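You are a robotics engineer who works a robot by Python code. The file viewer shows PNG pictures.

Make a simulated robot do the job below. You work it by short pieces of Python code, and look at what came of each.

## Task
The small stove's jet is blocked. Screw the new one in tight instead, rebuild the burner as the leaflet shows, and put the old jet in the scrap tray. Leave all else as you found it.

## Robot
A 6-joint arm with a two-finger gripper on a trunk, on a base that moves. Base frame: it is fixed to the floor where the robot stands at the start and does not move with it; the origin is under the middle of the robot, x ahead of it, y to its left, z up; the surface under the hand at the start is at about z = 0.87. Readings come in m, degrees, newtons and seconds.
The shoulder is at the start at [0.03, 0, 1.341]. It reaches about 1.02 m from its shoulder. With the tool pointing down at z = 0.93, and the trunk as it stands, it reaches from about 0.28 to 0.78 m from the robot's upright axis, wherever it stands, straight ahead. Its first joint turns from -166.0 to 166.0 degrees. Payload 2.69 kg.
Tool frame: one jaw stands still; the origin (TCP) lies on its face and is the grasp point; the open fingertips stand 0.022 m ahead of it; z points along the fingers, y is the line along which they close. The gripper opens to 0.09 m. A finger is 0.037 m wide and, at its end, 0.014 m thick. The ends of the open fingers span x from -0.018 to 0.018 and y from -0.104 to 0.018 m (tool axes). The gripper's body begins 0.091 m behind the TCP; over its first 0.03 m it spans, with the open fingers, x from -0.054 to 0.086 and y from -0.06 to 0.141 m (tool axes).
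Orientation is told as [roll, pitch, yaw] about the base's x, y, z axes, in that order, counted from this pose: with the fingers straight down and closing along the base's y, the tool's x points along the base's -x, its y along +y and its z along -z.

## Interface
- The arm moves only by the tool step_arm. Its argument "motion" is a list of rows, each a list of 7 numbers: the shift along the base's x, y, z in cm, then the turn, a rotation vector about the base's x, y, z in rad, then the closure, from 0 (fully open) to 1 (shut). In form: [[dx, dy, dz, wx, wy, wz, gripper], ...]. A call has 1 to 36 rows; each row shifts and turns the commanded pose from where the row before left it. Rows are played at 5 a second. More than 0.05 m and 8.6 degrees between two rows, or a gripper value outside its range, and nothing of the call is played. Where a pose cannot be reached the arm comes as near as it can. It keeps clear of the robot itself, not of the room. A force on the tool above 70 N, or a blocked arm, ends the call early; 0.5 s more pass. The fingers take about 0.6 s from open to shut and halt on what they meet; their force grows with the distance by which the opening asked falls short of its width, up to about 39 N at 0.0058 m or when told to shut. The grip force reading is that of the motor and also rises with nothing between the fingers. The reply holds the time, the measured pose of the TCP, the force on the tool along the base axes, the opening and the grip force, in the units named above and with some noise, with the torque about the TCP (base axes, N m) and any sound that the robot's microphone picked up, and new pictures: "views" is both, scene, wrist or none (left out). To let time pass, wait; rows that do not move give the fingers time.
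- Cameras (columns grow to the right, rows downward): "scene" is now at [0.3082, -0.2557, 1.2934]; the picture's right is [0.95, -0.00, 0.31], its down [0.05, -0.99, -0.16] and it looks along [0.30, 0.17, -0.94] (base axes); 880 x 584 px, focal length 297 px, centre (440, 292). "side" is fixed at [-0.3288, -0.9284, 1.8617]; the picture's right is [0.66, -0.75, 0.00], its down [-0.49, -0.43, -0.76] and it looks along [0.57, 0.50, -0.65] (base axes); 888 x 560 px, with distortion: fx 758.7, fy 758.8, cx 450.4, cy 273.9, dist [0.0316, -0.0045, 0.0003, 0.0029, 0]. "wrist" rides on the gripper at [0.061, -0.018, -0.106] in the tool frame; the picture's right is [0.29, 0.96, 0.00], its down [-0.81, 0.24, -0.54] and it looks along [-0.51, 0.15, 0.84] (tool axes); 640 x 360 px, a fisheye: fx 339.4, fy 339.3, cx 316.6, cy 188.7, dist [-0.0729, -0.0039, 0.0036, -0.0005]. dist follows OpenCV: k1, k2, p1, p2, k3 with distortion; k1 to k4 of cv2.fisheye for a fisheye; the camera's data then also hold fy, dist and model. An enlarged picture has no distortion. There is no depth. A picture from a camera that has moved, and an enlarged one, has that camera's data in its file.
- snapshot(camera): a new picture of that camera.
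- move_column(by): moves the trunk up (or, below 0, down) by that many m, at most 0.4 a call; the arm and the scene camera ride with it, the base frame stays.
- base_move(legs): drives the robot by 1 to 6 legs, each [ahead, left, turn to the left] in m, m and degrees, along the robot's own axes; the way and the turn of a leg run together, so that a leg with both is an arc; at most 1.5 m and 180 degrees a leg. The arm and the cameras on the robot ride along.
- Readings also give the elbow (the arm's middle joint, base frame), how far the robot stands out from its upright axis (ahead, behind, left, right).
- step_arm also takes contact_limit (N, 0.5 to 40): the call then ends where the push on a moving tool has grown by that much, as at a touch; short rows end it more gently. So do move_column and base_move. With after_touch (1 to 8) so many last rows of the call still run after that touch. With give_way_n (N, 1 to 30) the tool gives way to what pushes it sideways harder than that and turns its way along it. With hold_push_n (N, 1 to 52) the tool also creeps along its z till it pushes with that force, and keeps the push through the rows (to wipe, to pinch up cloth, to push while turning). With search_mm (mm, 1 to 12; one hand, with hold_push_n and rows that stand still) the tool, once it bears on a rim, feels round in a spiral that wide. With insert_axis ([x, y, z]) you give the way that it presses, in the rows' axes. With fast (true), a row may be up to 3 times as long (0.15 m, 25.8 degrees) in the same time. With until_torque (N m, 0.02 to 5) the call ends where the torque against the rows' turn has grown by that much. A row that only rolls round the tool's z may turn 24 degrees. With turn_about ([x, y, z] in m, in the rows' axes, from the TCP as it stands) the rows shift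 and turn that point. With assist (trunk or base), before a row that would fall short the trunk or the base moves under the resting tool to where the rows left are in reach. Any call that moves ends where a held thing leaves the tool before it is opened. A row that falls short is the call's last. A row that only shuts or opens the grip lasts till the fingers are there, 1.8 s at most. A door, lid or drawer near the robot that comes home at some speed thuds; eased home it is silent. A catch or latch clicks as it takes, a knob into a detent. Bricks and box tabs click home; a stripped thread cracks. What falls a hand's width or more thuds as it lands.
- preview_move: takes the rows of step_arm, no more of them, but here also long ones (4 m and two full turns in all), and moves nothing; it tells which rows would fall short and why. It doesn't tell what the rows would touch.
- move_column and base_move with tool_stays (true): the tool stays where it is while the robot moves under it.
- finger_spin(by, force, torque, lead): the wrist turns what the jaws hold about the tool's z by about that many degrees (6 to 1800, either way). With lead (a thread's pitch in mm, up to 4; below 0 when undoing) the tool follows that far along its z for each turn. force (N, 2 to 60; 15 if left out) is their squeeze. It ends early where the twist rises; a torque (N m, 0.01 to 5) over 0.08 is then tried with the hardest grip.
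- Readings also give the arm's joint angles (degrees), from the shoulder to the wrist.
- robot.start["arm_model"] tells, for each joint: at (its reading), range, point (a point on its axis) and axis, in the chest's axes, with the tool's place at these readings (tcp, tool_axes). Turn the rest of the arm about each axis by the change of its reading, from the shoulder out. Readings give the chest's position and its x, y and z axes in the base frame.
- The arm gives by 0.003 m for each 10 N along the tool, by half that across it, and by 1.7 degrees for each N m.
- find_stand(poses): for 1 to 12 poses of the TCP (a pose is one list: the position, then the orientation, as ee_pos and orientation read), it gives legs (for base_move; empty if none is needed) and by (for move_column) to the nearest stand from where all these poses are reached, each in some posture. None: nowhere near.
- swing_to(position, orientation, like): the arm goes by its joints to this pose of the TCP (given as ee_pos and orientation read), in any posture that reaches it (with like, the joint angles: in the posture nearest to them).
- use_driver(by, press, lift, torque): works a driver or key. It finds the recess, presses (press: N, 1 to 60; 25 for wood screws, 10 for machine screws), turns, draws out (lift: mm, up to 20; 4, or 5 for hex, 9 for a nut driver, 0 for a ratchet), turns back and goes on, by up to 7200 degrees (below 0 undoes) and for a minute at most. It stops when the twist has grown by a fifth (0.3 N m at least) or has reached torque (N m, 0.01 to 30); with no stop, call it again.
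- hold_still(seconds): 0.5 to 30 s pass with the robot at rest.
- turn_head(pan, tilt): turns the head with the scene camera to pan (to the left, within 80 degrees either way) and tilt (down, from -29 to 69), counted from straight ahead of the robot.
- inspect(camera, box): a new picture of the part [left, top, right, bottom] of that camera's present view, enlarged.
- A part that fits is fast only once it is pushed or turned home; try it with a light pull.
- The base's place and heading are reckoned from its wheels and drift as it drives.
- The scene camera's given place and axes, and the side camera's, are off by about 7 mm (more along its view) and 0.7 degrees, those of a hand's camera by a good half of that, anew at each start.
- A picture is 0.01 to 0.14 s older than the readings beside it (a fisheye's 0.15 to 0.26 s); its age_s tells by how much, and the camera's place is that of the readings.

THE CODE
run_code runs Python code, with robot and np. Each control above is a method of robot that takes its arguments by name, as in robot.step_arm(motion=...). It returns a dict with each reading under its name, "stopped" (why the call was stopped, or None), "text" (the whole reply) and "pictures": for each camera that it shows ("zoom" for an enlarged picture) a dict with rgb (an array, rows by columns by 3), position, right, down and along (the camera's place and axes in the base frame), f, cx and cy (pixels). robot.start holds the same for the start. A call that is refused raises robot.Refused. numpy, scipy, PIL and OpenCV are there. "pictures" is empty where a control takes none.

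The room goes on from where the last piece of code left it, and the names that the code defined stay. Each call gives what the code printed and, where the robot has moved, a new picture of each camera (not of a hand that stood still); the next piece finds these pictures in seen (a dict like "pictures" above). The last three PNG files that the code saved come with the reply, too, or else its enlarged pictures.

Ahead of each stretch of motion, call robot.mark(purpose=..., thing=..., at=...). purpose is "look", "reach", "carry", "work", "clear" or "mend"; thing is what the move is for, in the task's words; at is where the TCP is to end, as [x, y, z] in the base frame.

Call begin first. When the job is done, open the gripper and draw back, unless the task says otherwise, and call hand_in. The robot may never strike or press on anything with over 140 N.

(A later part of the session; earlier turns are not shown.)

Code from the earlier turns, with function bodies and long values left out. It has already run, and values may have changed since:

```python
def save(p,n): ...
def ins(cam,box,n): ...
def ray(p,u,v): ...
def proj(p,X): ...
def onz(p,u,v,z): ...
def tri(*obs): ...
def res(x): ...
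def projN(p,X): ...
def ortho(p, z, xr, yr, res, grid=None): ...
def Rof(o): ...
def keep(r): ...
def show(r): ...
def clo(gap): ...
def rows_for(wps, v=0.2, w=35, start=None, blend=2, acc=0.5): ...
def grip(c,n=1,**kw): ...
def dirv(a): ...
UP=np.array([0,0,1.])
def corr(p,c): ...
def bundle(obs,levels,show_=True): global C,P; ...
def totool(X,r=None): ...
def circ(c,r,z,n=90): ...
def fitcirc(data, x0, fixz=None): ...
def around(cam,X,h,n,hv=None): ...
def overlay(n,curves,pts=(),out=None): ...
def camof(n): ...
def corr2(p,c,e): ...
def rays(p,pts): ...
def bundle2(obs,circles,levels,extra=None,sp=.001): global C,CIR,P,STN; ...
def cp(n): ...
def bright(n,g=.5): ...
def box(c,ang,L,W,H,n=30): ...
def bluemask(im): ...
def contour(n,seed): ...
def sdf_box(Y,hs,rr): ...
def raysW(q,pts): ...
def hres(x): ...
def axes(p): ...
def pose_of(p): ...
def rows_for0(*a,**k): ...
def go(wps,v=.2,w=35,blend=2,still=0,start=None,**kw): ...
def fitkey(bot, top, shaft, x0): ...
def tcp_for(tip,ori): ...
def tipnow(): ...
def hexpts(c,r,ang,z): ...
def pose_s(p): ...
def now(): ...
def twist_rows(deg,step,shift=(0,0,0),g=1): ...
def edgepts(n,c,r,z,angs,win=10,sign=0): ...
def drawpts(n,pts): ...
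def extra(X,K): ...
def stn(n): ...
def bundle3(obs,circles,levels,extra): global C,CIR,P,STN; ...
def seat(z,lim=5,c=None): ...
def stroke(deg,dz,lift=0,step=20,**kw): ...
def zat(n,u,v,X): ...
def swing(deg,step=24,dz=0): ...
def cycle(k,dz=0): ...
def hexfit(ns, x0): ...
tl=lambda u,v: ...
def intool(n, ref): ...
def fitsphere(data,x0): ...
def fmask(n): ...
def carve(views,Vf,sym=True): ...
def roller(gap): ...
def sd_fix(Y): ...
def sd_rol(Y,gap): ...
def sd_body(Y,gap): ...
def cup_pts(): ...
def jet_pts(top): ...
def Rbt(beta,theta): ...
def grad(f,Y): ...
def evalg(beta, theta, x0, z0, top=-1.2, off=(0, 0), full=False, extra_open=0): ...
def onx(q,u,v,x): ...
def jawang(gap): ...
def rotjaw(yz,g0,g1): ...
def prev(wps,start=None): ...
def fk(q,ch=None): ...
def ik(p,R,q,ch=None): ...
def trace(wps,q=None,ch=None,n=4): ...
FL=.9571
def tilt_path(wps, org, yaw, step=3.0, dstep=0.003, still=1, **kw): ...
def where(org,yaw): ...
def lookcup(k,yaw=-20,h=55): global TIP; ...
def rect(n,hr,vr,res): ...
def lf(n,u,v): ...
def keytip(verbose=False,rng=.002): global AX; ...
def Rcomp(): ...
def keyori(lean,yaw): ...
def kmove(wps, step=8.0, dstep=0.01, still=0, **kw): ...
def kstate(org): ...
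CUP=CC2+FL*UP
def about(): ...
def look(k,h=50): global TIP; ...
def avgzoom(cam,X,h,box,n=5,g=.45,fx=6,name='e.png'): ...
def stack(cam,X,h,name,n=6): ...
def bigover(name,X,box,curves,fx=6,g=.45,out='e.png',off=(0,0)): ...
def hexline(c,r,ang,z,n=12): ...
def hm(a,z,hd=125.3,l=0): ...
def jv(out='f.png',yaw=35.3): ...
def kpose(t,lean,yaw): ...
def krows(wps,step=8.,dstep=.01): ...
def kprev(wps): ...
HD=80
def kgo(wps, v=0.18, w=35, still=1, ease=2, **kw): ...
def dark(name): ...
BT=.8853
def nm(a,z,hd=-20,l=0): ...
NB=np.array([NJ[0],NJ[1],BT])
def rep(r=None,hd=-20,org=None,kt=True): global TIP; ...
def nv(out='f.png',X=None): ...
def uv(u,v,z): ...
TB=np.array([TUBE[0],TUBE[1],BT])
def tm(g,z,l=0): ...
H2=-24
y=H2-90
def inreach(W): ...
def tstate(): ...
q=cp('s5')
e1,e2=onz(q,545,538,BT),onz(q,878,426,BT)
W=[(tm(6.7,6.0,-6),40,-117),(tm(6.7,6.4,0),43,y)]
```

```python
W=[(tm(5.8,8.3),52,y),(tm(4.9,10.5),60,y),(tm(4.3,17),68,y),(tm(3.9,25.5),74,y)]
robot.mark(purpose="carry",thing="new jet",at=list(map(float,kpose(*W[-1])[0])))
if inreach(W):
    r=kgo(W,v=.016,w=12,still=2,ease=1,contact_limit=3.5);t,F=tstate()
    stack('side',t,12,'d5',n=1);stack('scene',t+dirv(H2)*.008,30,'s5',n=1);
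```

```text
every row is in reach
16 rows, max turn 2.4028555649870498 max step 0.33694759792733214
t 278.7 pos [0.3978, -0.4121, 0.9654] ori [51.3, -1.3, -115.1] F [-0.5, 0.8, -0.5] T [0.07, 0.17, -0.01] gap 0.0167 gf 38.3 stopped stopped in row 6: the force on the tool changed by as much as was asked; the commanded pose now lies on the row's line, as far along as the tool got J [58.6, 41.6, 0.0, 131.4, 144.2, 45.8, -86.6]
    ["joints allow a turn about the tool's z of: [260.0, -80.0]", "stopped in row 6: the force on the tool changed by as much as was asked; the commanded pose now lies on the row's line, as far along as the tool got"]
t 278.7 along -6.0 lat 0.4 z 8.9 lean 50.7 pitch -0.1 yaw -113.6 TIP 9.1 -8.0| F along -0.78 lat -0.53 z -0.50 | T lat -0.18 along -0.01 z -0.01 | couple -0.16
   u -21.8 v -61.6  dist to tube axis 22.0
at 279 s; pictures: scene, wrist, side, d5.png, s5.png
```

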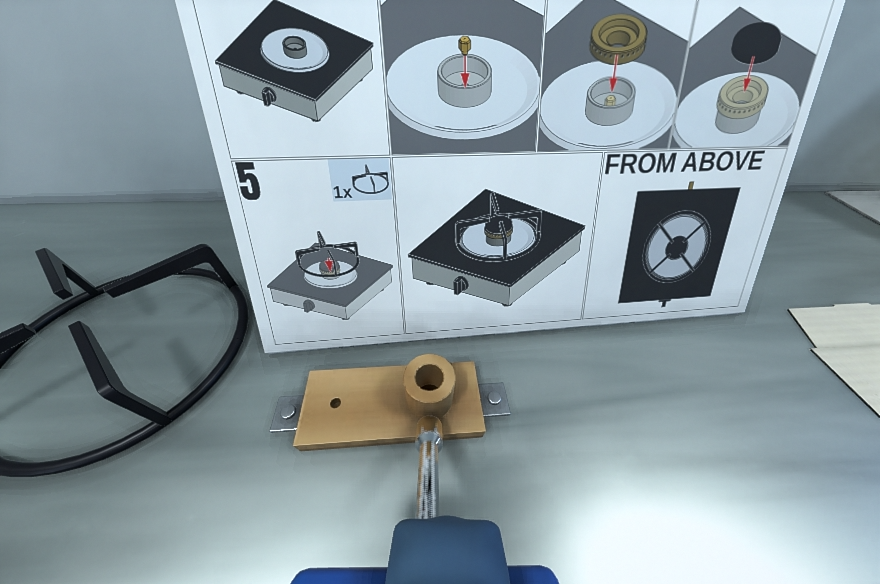

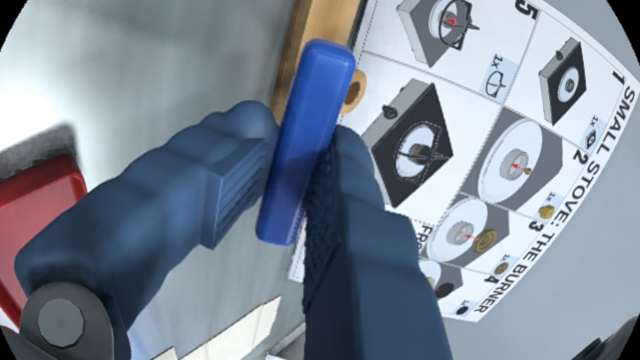

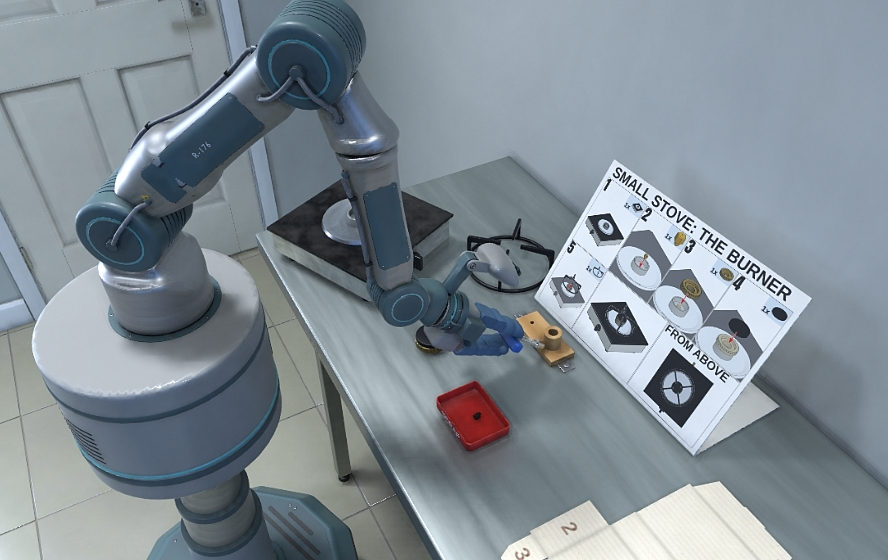

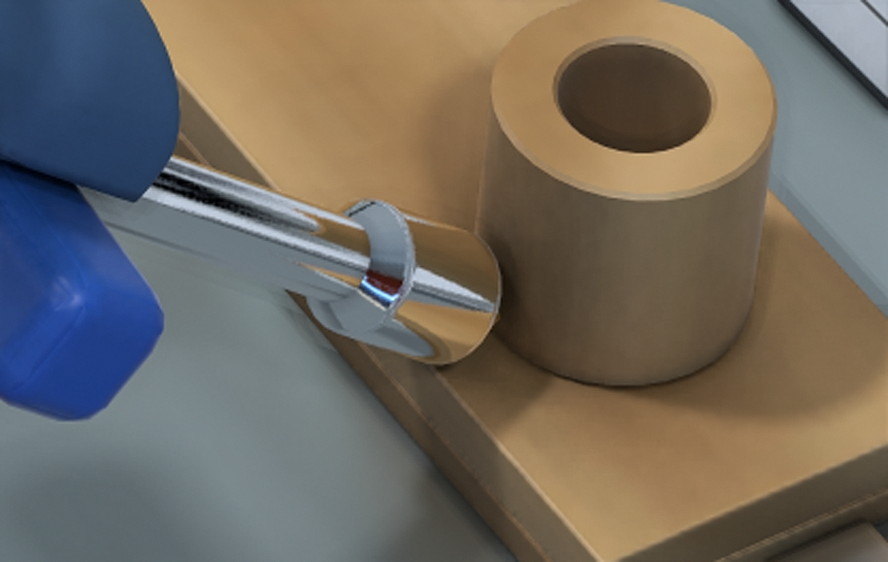

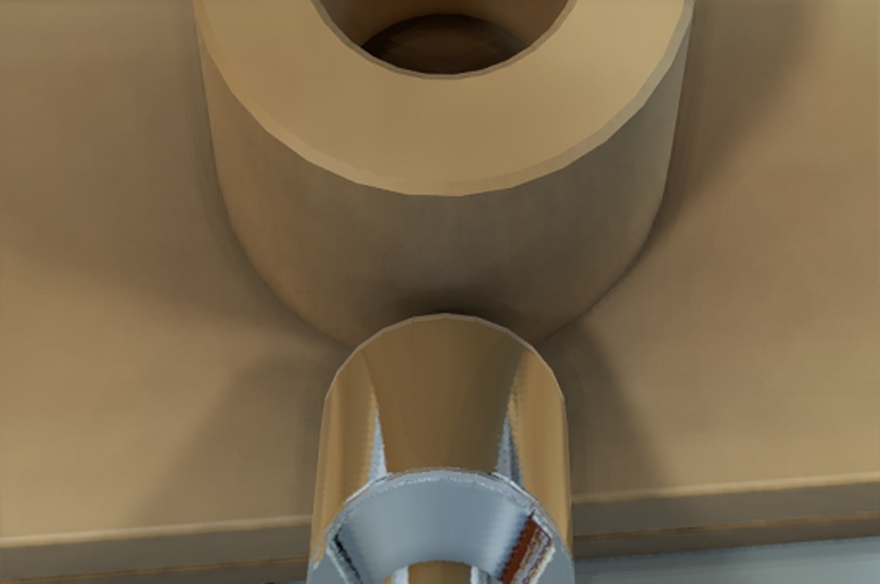

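```python
W=[(tm(7.0,8.3,.2),52,y),(tm(7.0,9.2),58,y)]
r=kgo(W,v=.008,w=10,still=3,ease=1,contact_limit=3.5);t,F=tstate()
stack('side',t,12,'d5',n=1);
```

```text
8 rows, max turn 1.9485761245597206 max step 0.09407785637085675
t 280.8 pos [0.3915, -0.4067, 0.9544] ori [58.8, -1.3, -115.9] F [-1.2, 0.9, -0.7] T [0.01, 0.12, 0.0] gap 0.0167 gf 38.3 stopped None J [60.6, 46.9, 0.0, 133.6, 146.3, 59.3, -91.9]
    ['mean force: [-0.83, 0.02, -0.51]', "joints allow a turn about the tool's z of: [260.0, -80.0]"]
t 280.8 along -6.5 lat 0.1 z 8.6 lean 58.3 pitch -0.3 yaw -114.4 TIP 9.0 -7.6| F along -0.77 lat 0.32 z -0.51 | T lat -0.11 along -0.04 z 0.00 | couple -0.10
   u -22.3 v -61.2  dist to tube axis 22.5
at 281 s; pictures: scene, wrist, side, d5.png
```

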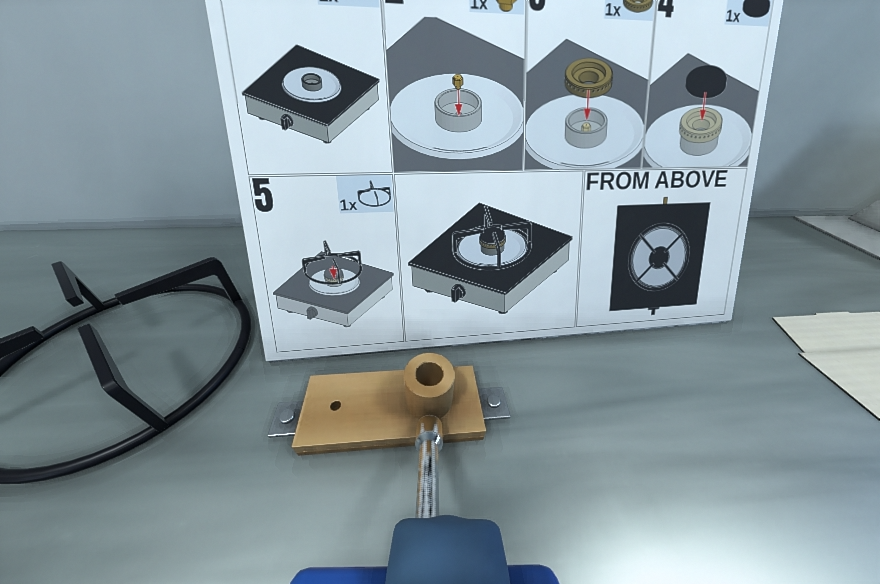

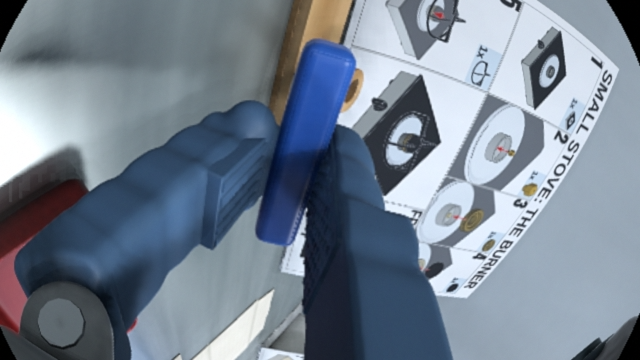

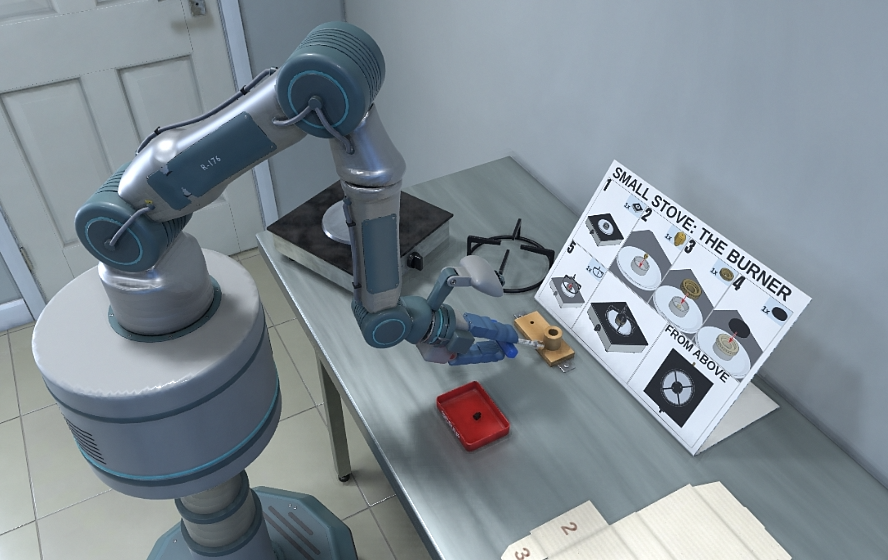

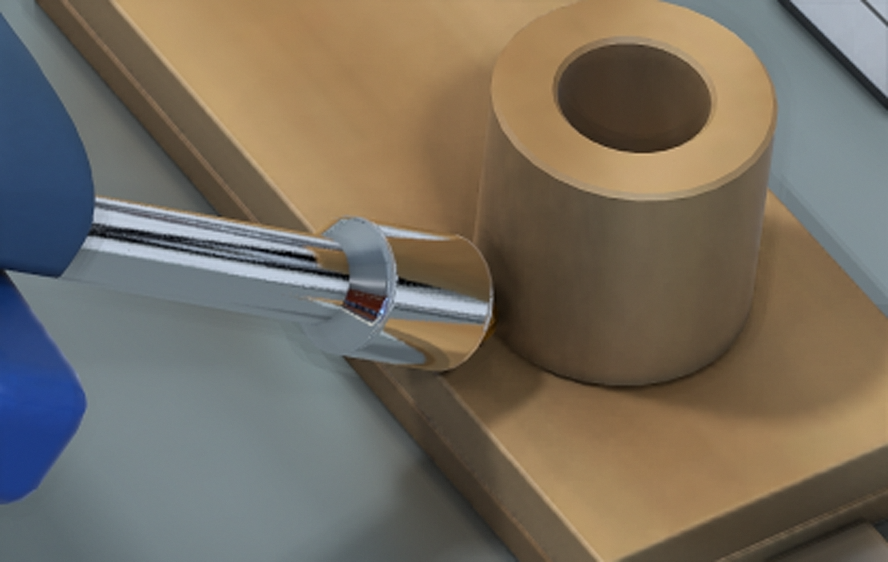

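```python
W=[(tm(6.8,7.0),58,y),(tm(6.2,5.4),58,y)]
r=kgo(W,v=.005,w=10,still=3,ease=1,contact_limit=3.5);t,F=tstate()
stack('side',t,12,'d5',n=1);
```

```text
8 rows, max turn 0.28842744246509283 max step 0.08397394400271758
t 282.6 pos [0.3887, -0.4087, 0.9529] ori [58.6, -0.7, -115.4] F [-0.1, 0.0, 0.1] T [0.02, 0.0, -0.01] gap 0.0167 gf 38.9 stopped None J [61.1, 47.1, 0.0, 133.1, 145.0, 59.1, -91.2]
    ['mean force: [0.02, -0.03, -0.78]', "joints allow a turn about the tool's z of: [260.0, -80.0]"]
t 282.6 along -6.7 lat 0.4 z 6.9 lean 58.2 pitch 0.3 yaw -113.8 TIP 9.0 -7.7| F along 0.03 lat 0.02 z -0.78 | T lat -0.01 along 0.02 z -0.01 | couple -0.02
   u -22.5 v -61.6  dist to tube axis 22.7
at 283 s; pictures: scene, wrist, side, d5.png
```

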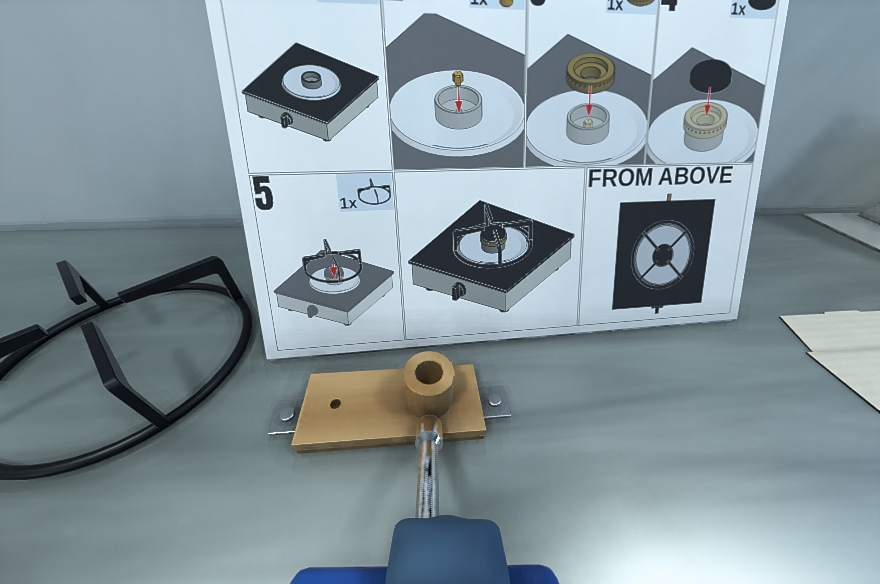

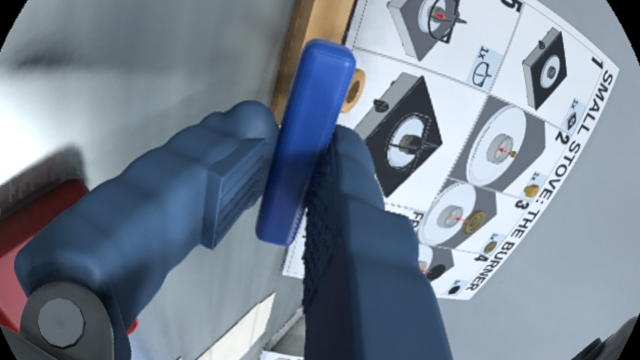

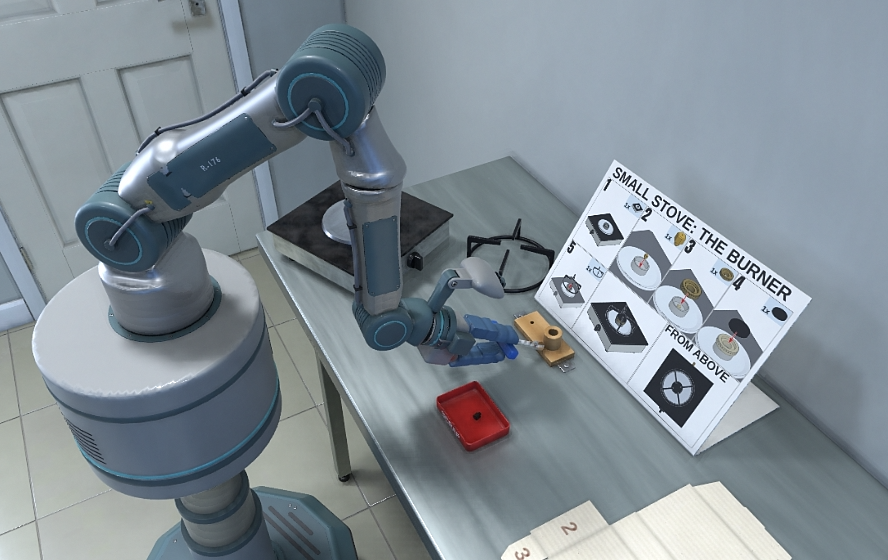

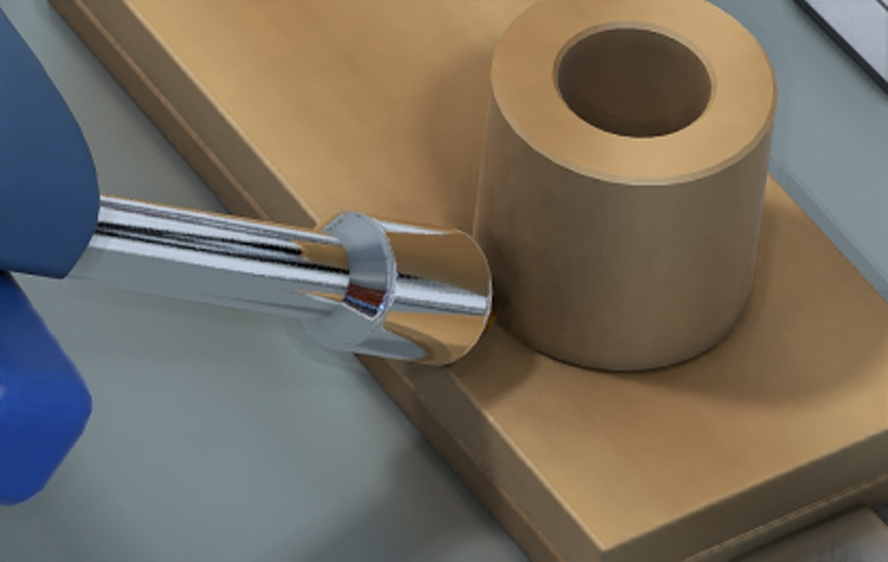

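```python
W=[(tm(5.1,5.7),58,y)]
r=kgo(W,v=.004,w=10,still=3,ease=1,contact_limit=3);t,F=tstate()
stack('side',t,12,'d5',n=1);
```

```text
7 rows, max turn 0.12527593468582326 max step 0.06654766206444829
t 284.2 pos [0.3919, -0.4073, 0.9531] ori [58.2, -1.2, -115.4] F [-0.2, 0.2, 1.9] T [0.02, -0.06, 0.09] gap 0.0167 gf 39.5 stopped None J [60.6, 46.9, 0.0, 133.0, 145.5, 58.2, -91.4]
    ['mean force: [-1.21, 0.8, 0.68]', "joints allow a turn about the tool's z of: [260.0, -80.0]"]
t 284.2 along -5.8 lat -0.5 z 5.9 lean 57.8 pitch -0.1 yaw -113.8 TIP 9.0 -7.5| F along -1.43 lat -0.24 z 0.68 | T lat 0.05 along 0.04 z 0.09 | couple 0.00
   u -21.6 v -60.7  dist to tube axis 21.8
at 284 s; pictures: scene, wrist, side, d5.png
```

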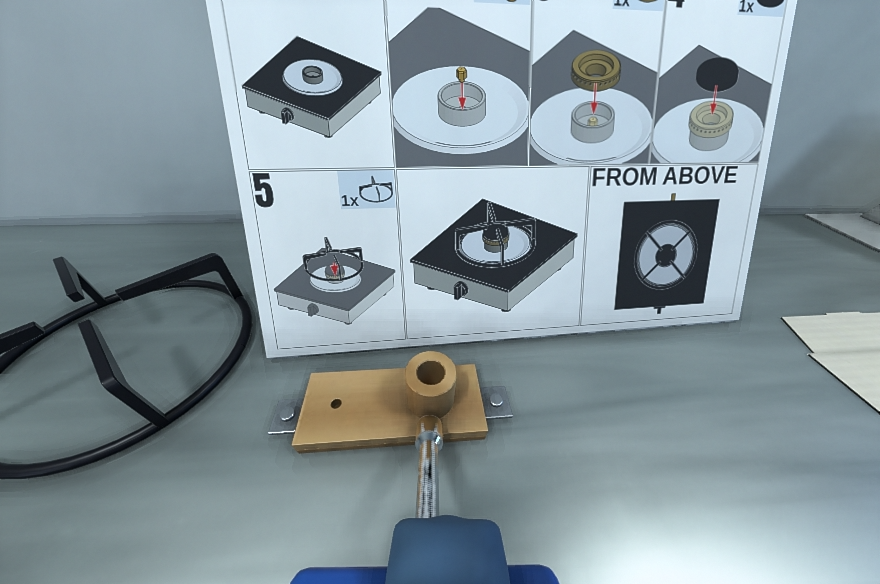

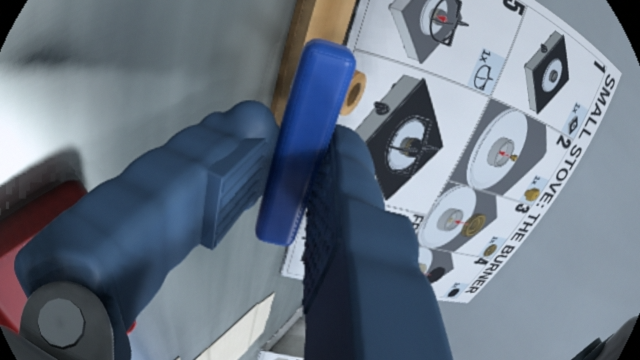

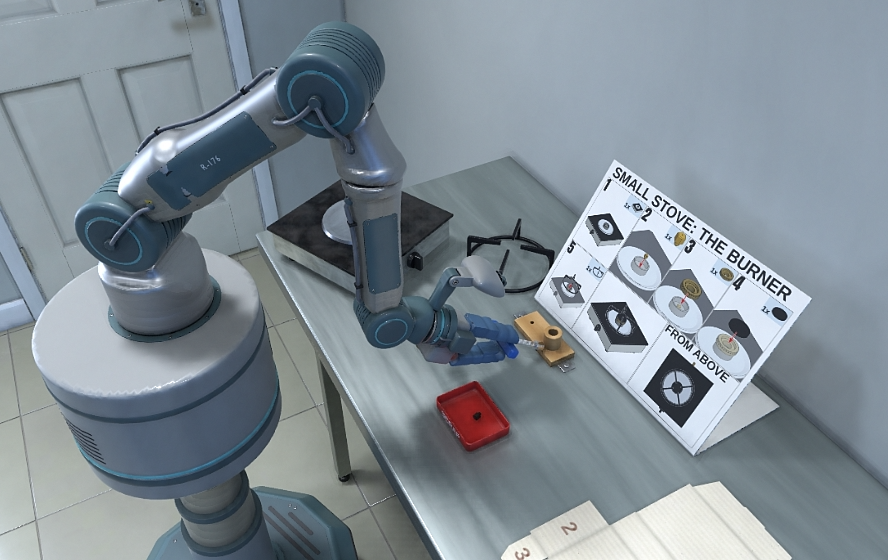

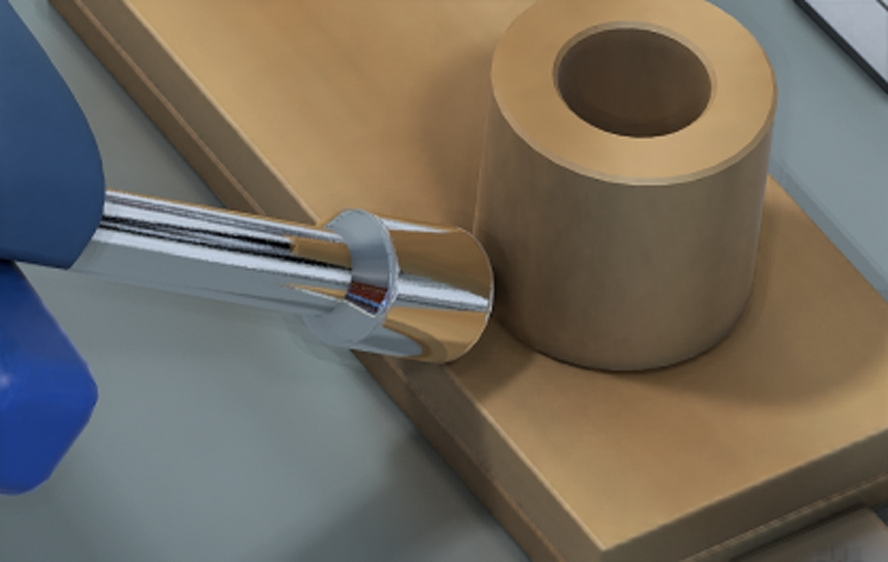

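```python
W=[(tm(6.3,8),59,y),(tm(6.3,12.5),64,y),(tm(6.2,19),70,y),(tm(6.2,26.8),74.5,y)]
if inreach(W):
    r=kgo(W,v=.016,w=12,still=2,ease=1,contact_limit=3.5);t,F=tstate()
    stack('side',t,12,'d5',n=1);stack('scene',t+dirv(H2)*.008,30,'s5',n=1);
```

```text
every row is in reach
11 rows, max turn 2.4125744113476557 max step 0.314941901292598
t 286.6 pos [0.3788, -0.4013, 0.947] ori [74.8, -0.1, -116.2] F [0.6, -0.2, -1.9] T [-0.02, 0.05, 0.01] gap 0.0167 gf 38.9 stopped None J [64.8, 58.3, 0.0, 133.1, 142.8, 84.1, -97.5]
    ['mean force: [-0.01, -0.04, -0.76]', "joints allow a turn about the tool's z of: [270.0, -70.0]"]
t 286.6 along -5.2 lat 0.8 z 26.8 lean 74.8 pitch 0.3 yaw -114.3 TIP 9.0 -7.1| F along 0.01 lat 0.04 z -0.76 | T lat -0.04 along -0.04 z 0.01 | couple -0.05
   u -21.1 v -62.1  dist to tube axis 21.2
at 287 s; pictures: scene, wrist, side, d5.png, s5.png
```

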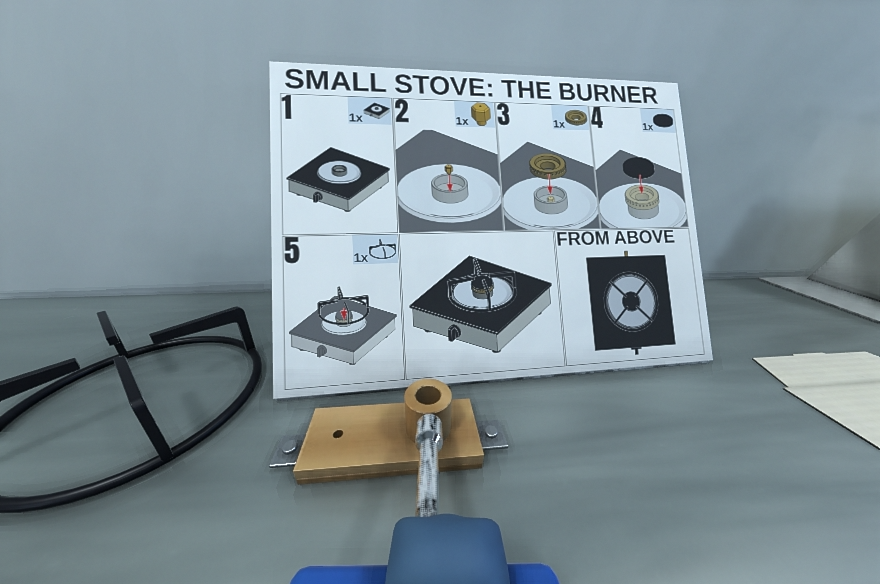

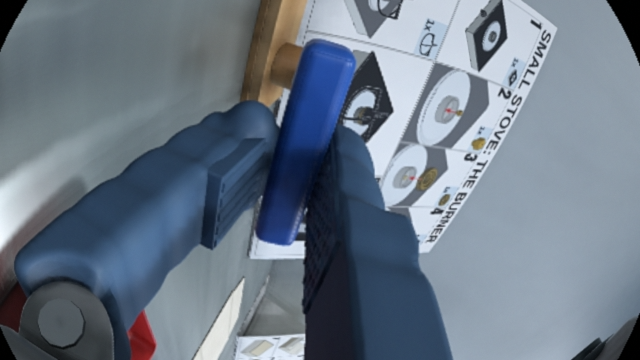

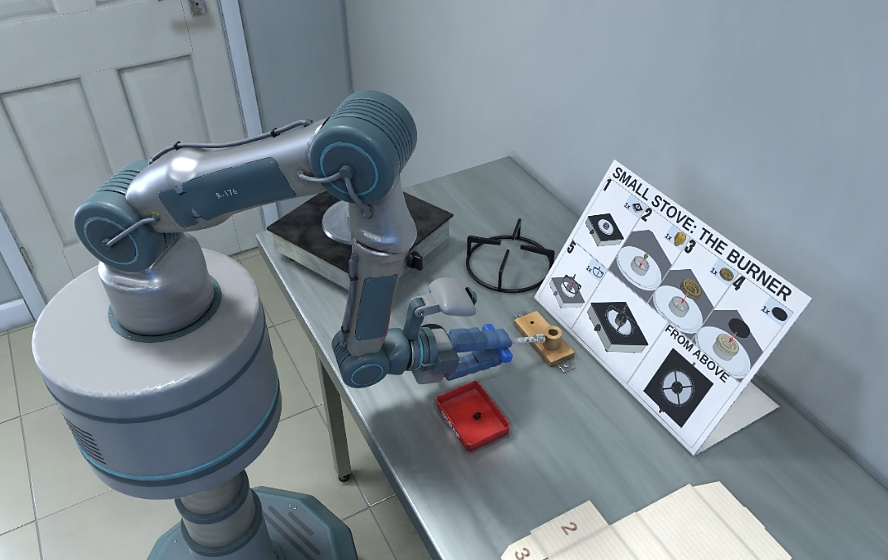

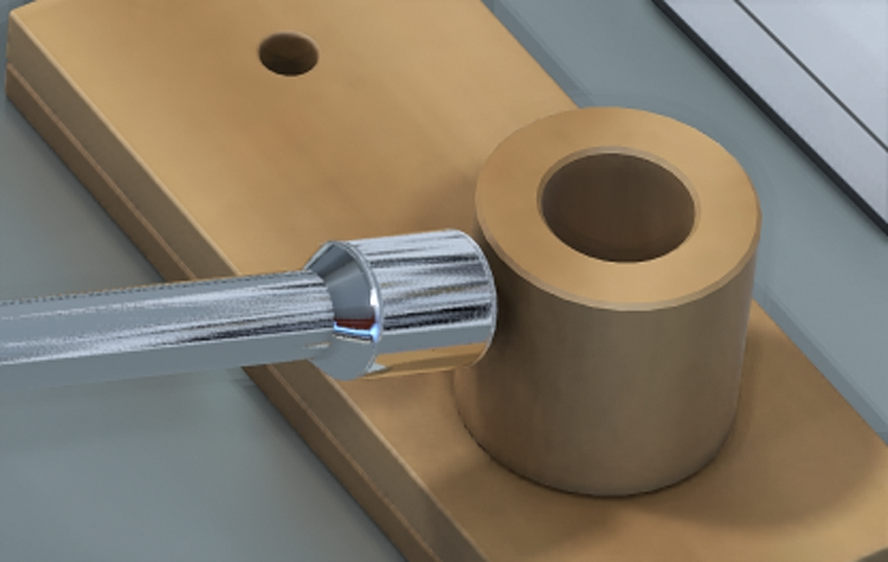

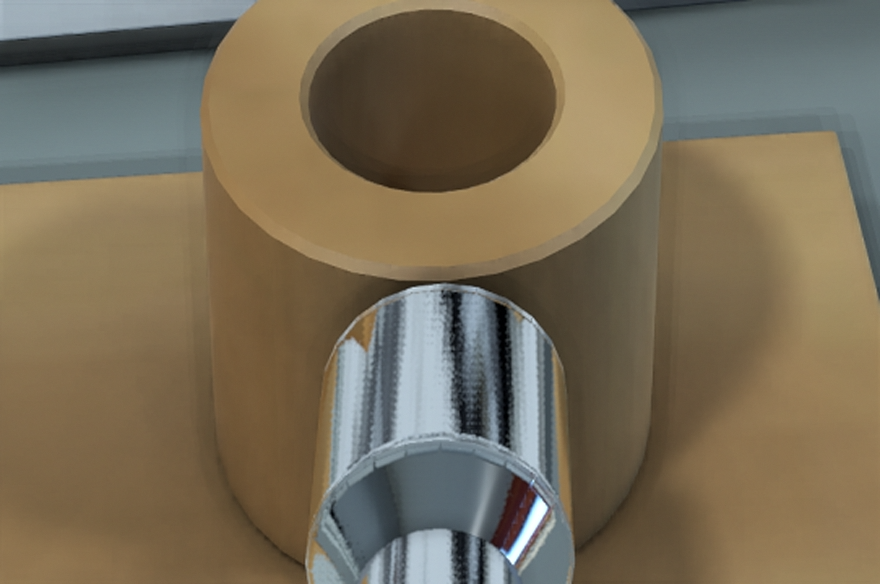

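```python
X=t+dirv(H2)*.002
stack('side',X,4,'d5',n=4);bigover('d5',X,(110,70),[],fx=4,g=.6,out='f0.png')
ins('scene',[330,390,530,520],'s6');ins('side',[490,320,590,400],'d6');
```

```text
at 287 s; pictures: f0.png, s6.png, d6.png
```

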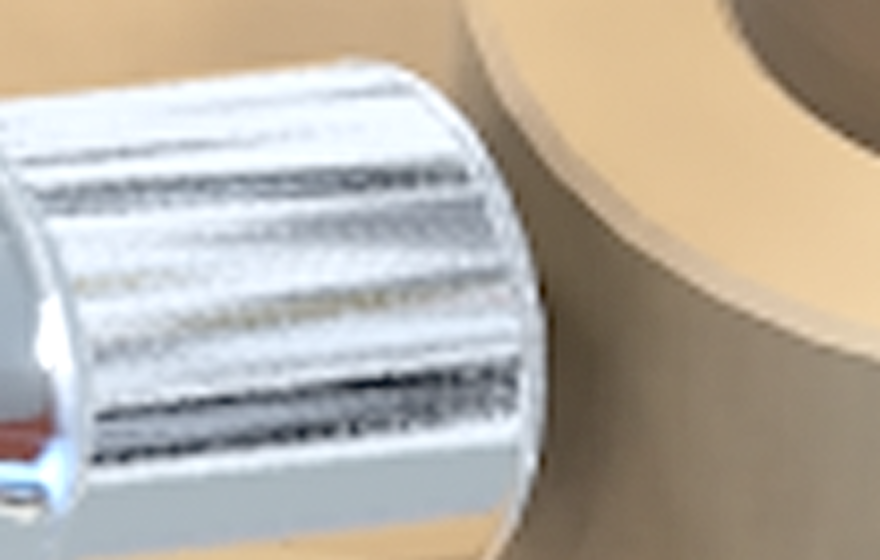

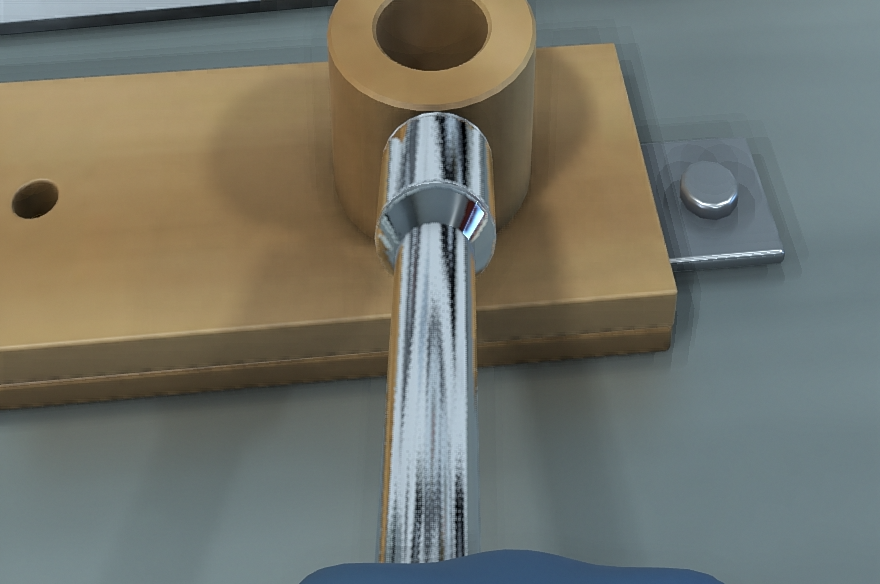

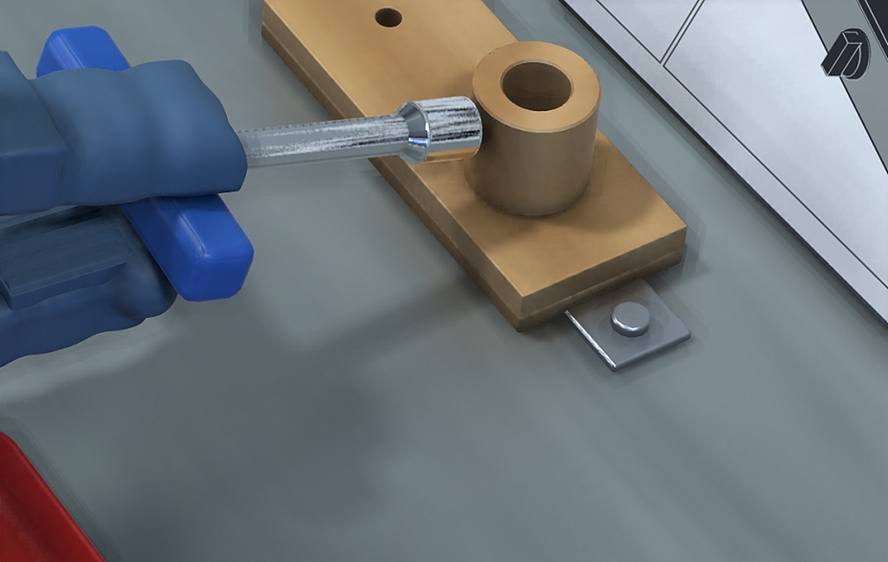

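```python
W1=[(tm(5.4,36),76.5,y),(tm(5.4,56),81,y+1),(tm(4,86),87,y+4),(tm(2,120,-8),93,y+9),(np.array([.478,-.385,1.04]),98,-96),(np.array([.49,-.29,1.06]),99,-80),(np.array([.50,-.17,1.066]),99,-60),(np.array([.498,-.055,1.066]),99,-37),(hm(24,92,HD),96,HD-90)]
trace([kpose(*w_) for w_ in W1]);ok=inreach(W1);rows=kgo(W1,v=.16,w=28,dry=True)
```

```text
[  77.   -0. -116.] q [ 65.  59. 132. 142.  85. -98.] err0.000 elbow [ 0.18 -0.33  1.38] wrist [ 0.17  -0.3    1.007]
[  81.   -0. -115.] q [ 67.  60. 132. 139.  90. -98.] err0.000 elbow [ 0.18 -0.34  1.38] wrist [ 0.163 -0.303  1.001]
[  87.   -0. -112.] q [ 69.  61. 130. 133.  94. -98.] err0.000 elbow [ 0.16 -0.35  1.37] wrist [ 0.153 -0.319  0.996]
[  93.    0. -107.] q [ 71.  61. 127. 125.  97. -96.] err0.000 elbow [ 0.15 -0.35  1.37] wrist [ 0.149 -0.34   0.994]
[ 98.   0. -98.] q [ 72.  60. 127. 115. 101. -96.] err0.000 elbow [ 0.14 -0.35  1.38] wrist [ 0.143 -0.347  0.999]
[ 99.   0. -82.] q [ 70.  58. 127. 101. 100. -95.] err0.000 elbow [ 0.16 -0.34  1.39] wrist [ 0.158 -0.346  1.013]
[ 99.   0. -62.] q [ 62.  57. 126.  89.  99. -93.] err0.000 elbow [ 0.2  -0.32  1.4 ] wrist [ 0.207 -0.336  1.019]
[ 99.   0. -39.] q [ 51.  57. 120.  78. 100. -87.] err0.000 elbow [ 0.26 -0.28  1.39] wrist [ 0.294 -0.322  1.019]
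[ 96.   0. -12.] q [ 39.  59. 109.  64. 101. -80.] err0.000 elbow [ 0.32 -0.23  1.38] wrist [ 0.403 -0.302  1.02 ]
every row is in reach
25 rows, max turn 5.669899066422873 max step 3.2022373086803633
at 287 s; pictures: scene, wrist, side
```

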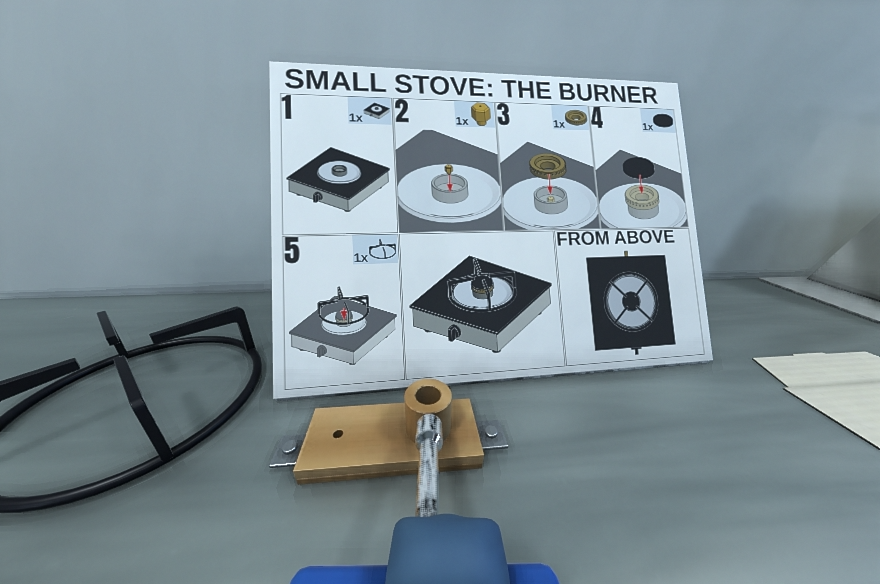

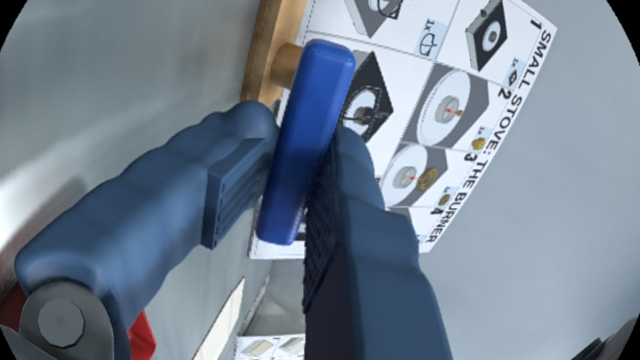

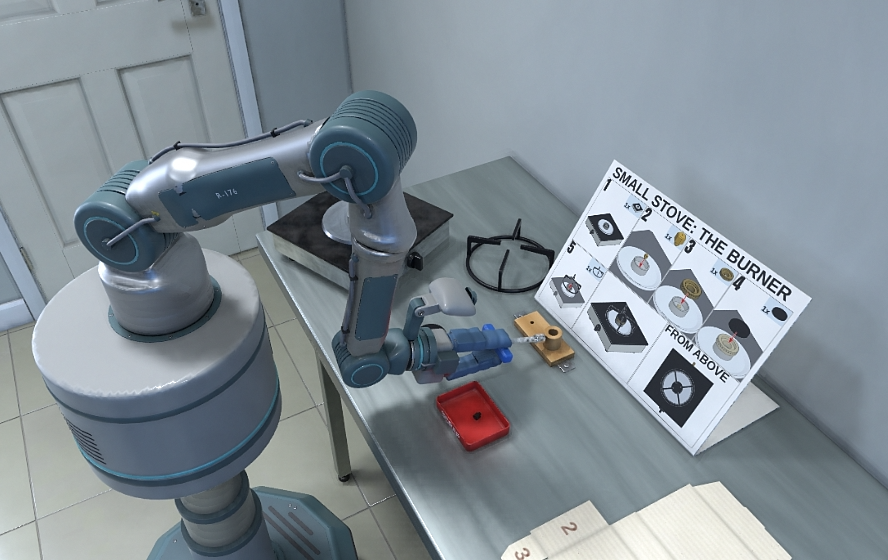

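```python
W1[-1]=(hm(19,80,HD),93,HD-90)
robot.mark(purpose="carry",thing="new jet",at=list(map(float,kpose(*W1[-1])[0])))
if inreach(W1):
    r=kgo(W1,v=.15,w=28,still=2);ORG=CUP;t,F=rep(hd=HD)
    ins('side',[490,300,590,390],'d6');stack('side',CUP+.02*UP,45,'d4',n=1)
```

```text
every row is in reach
26 rows, max turn 5.699476508573135 max step 3.13996002681792
t 291.9 pos [0.451, -0.075, 1.0403] ori [93.3, -0.1, -12.0] F [0.9, 1.1, -0.8] T [-0.03, 0.01, -0.04] gap 0.0167 gf 39.0 stopped None J [39.7, 57.8, 0.0, 110.5, 63.4, 98.4, -79.8]
    ['mean force: [0.02, 0.22, -0.81]', "joints allow a turn about the tool's z of: [250.0, -90.0]"]
t 291.9 along 20.1 lat -0.2 z 81.2 lean 93.3 pitch -0.1 yaw -10.5 TIP 8.5 -6.7| F along 0.22 lat -0.02 z -0.81 | T lat -0.03 along 0.00 z -0.04 | couple -0.04
at 292 s; pictures: scene, wrist, side, d6.png, d4.png
```

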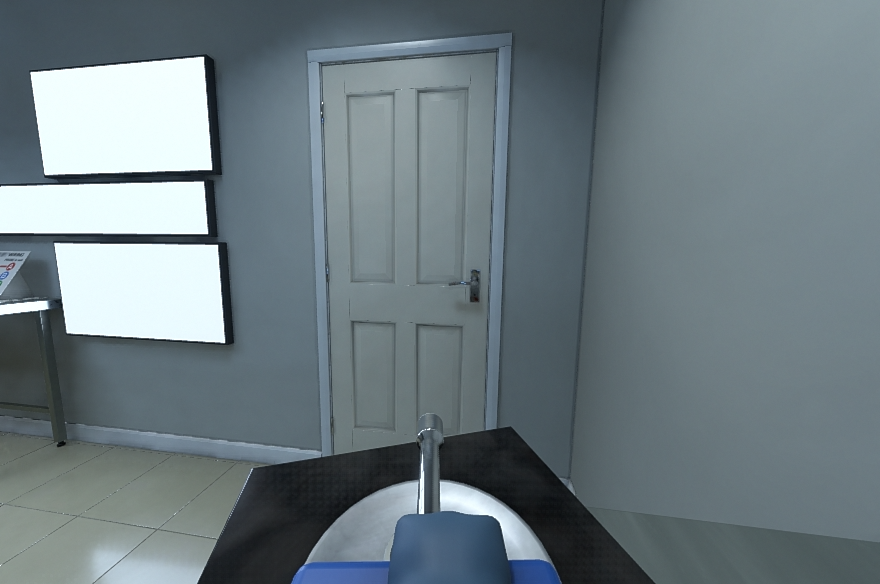

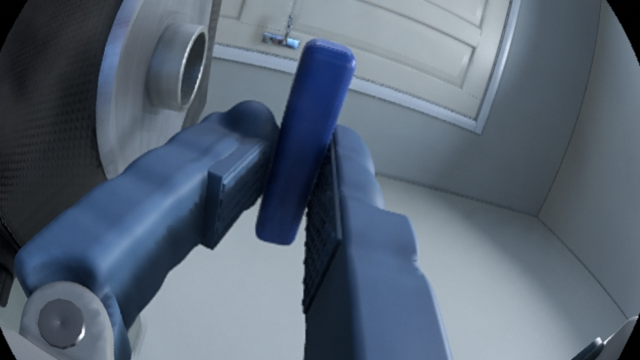

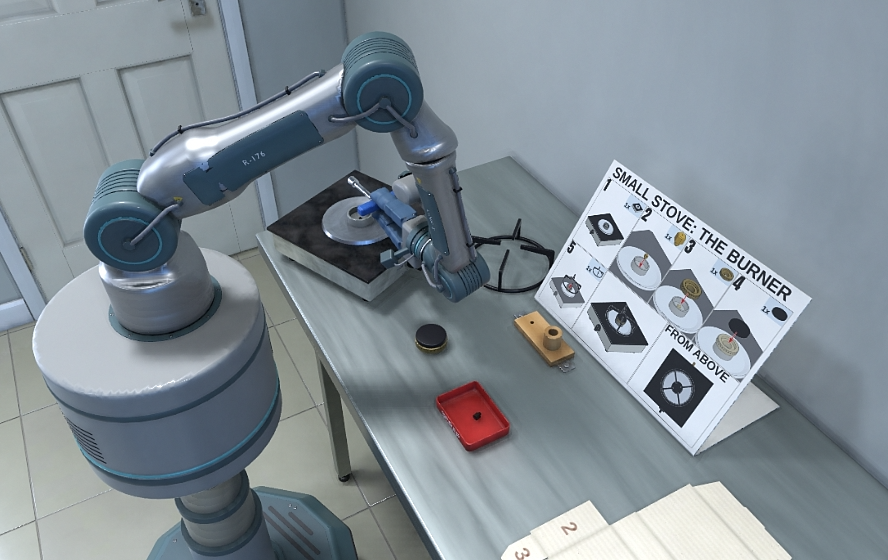

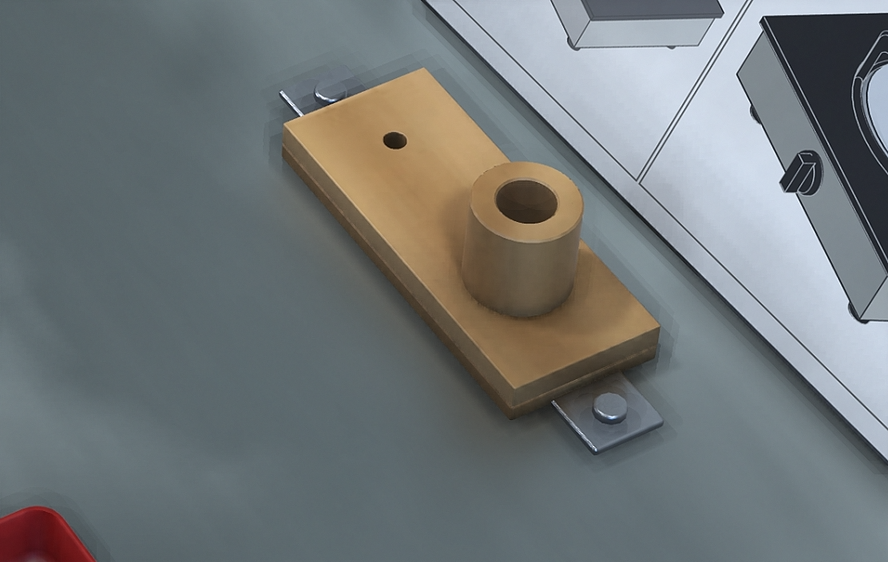

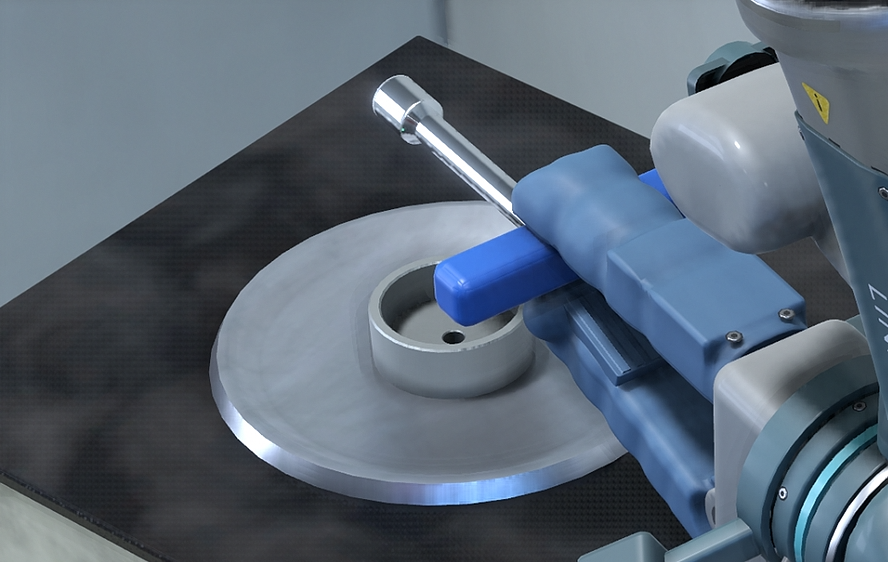

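```python
W=[(hm(16.8,50,HD),86,HD-90),(hm(16,29,HD),79.5,HD-90),(hm(16,19,HD),76.5,HD-90),(hm(16,13.5,HD),75,HD-90)]
robot.mark(purpose="carry",thing="new jet",at=list(map(float,kpose(*W[-1])[0])))
if inreach(W):
    r=kgo(W[:2],v=.06,w=16,still=0,ease=1)
    r=kgo(W[2:],v=.02,w=8,still=2,ease=1,contact_limit=3.5);t,F=rep(hd=HD)
    stack('scene',t,22,'s4',n=1);overlay('s4',[circ(CUP,.0218,.9703,200),circ(CUP,.0258,.9703,200),circ(CUP,.0218,FL,200)],[t],out='o')
```

```text
every row is in reach
6 rows, max turn 2.993837931950828 max step 1.1405413961740973
t 293.5 pos [0.4518, -0.0752, 1.0118] ori [79.6, -0.4, -11.5] F [0.0, -0.1, -1.5] T [-0.04, -0.04, 0.0] gap 0.0167 gf 38.6 stopped None J [39.2, 54.2, 0.0, 112.1, 61.0, 86.1, -78.4]
    ["joints allow a turn about the tool's z of: [250.0, -90.0]"]
7 rows, max turn 1.3022296285557355 max step 0.37727132823735116
t 295.1 pos [0.452, -0.0746, 1.0051] ori [74.7, -0.3, -11.6] F [-0.4, 0.0, -1.5] T [-0.01, -0.01, -0.01] gap 0.0167 gf 39.0 stopped None J [38.6, 52.3, 0.0, 113.4, 60.4, 81.5, -77.5]
    ['mean force: [-0.16, 0.06, -0.84]', "joints allow a turn about the tool's z of: [250.0, -90.0]"]
t 295.1 along 15.1 lat -0.7 z 13.4 lean 75.0 pitch 0.2 yaw -10.1 TIP 8.5 -6.4| F along 0.03 lat -0.17 z -0.84 | T lat -0.01 along -0.01 z -0.01 | couple -0.01
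at 295 s; pictures: scene, wrist, side, s4.png, o.png
```

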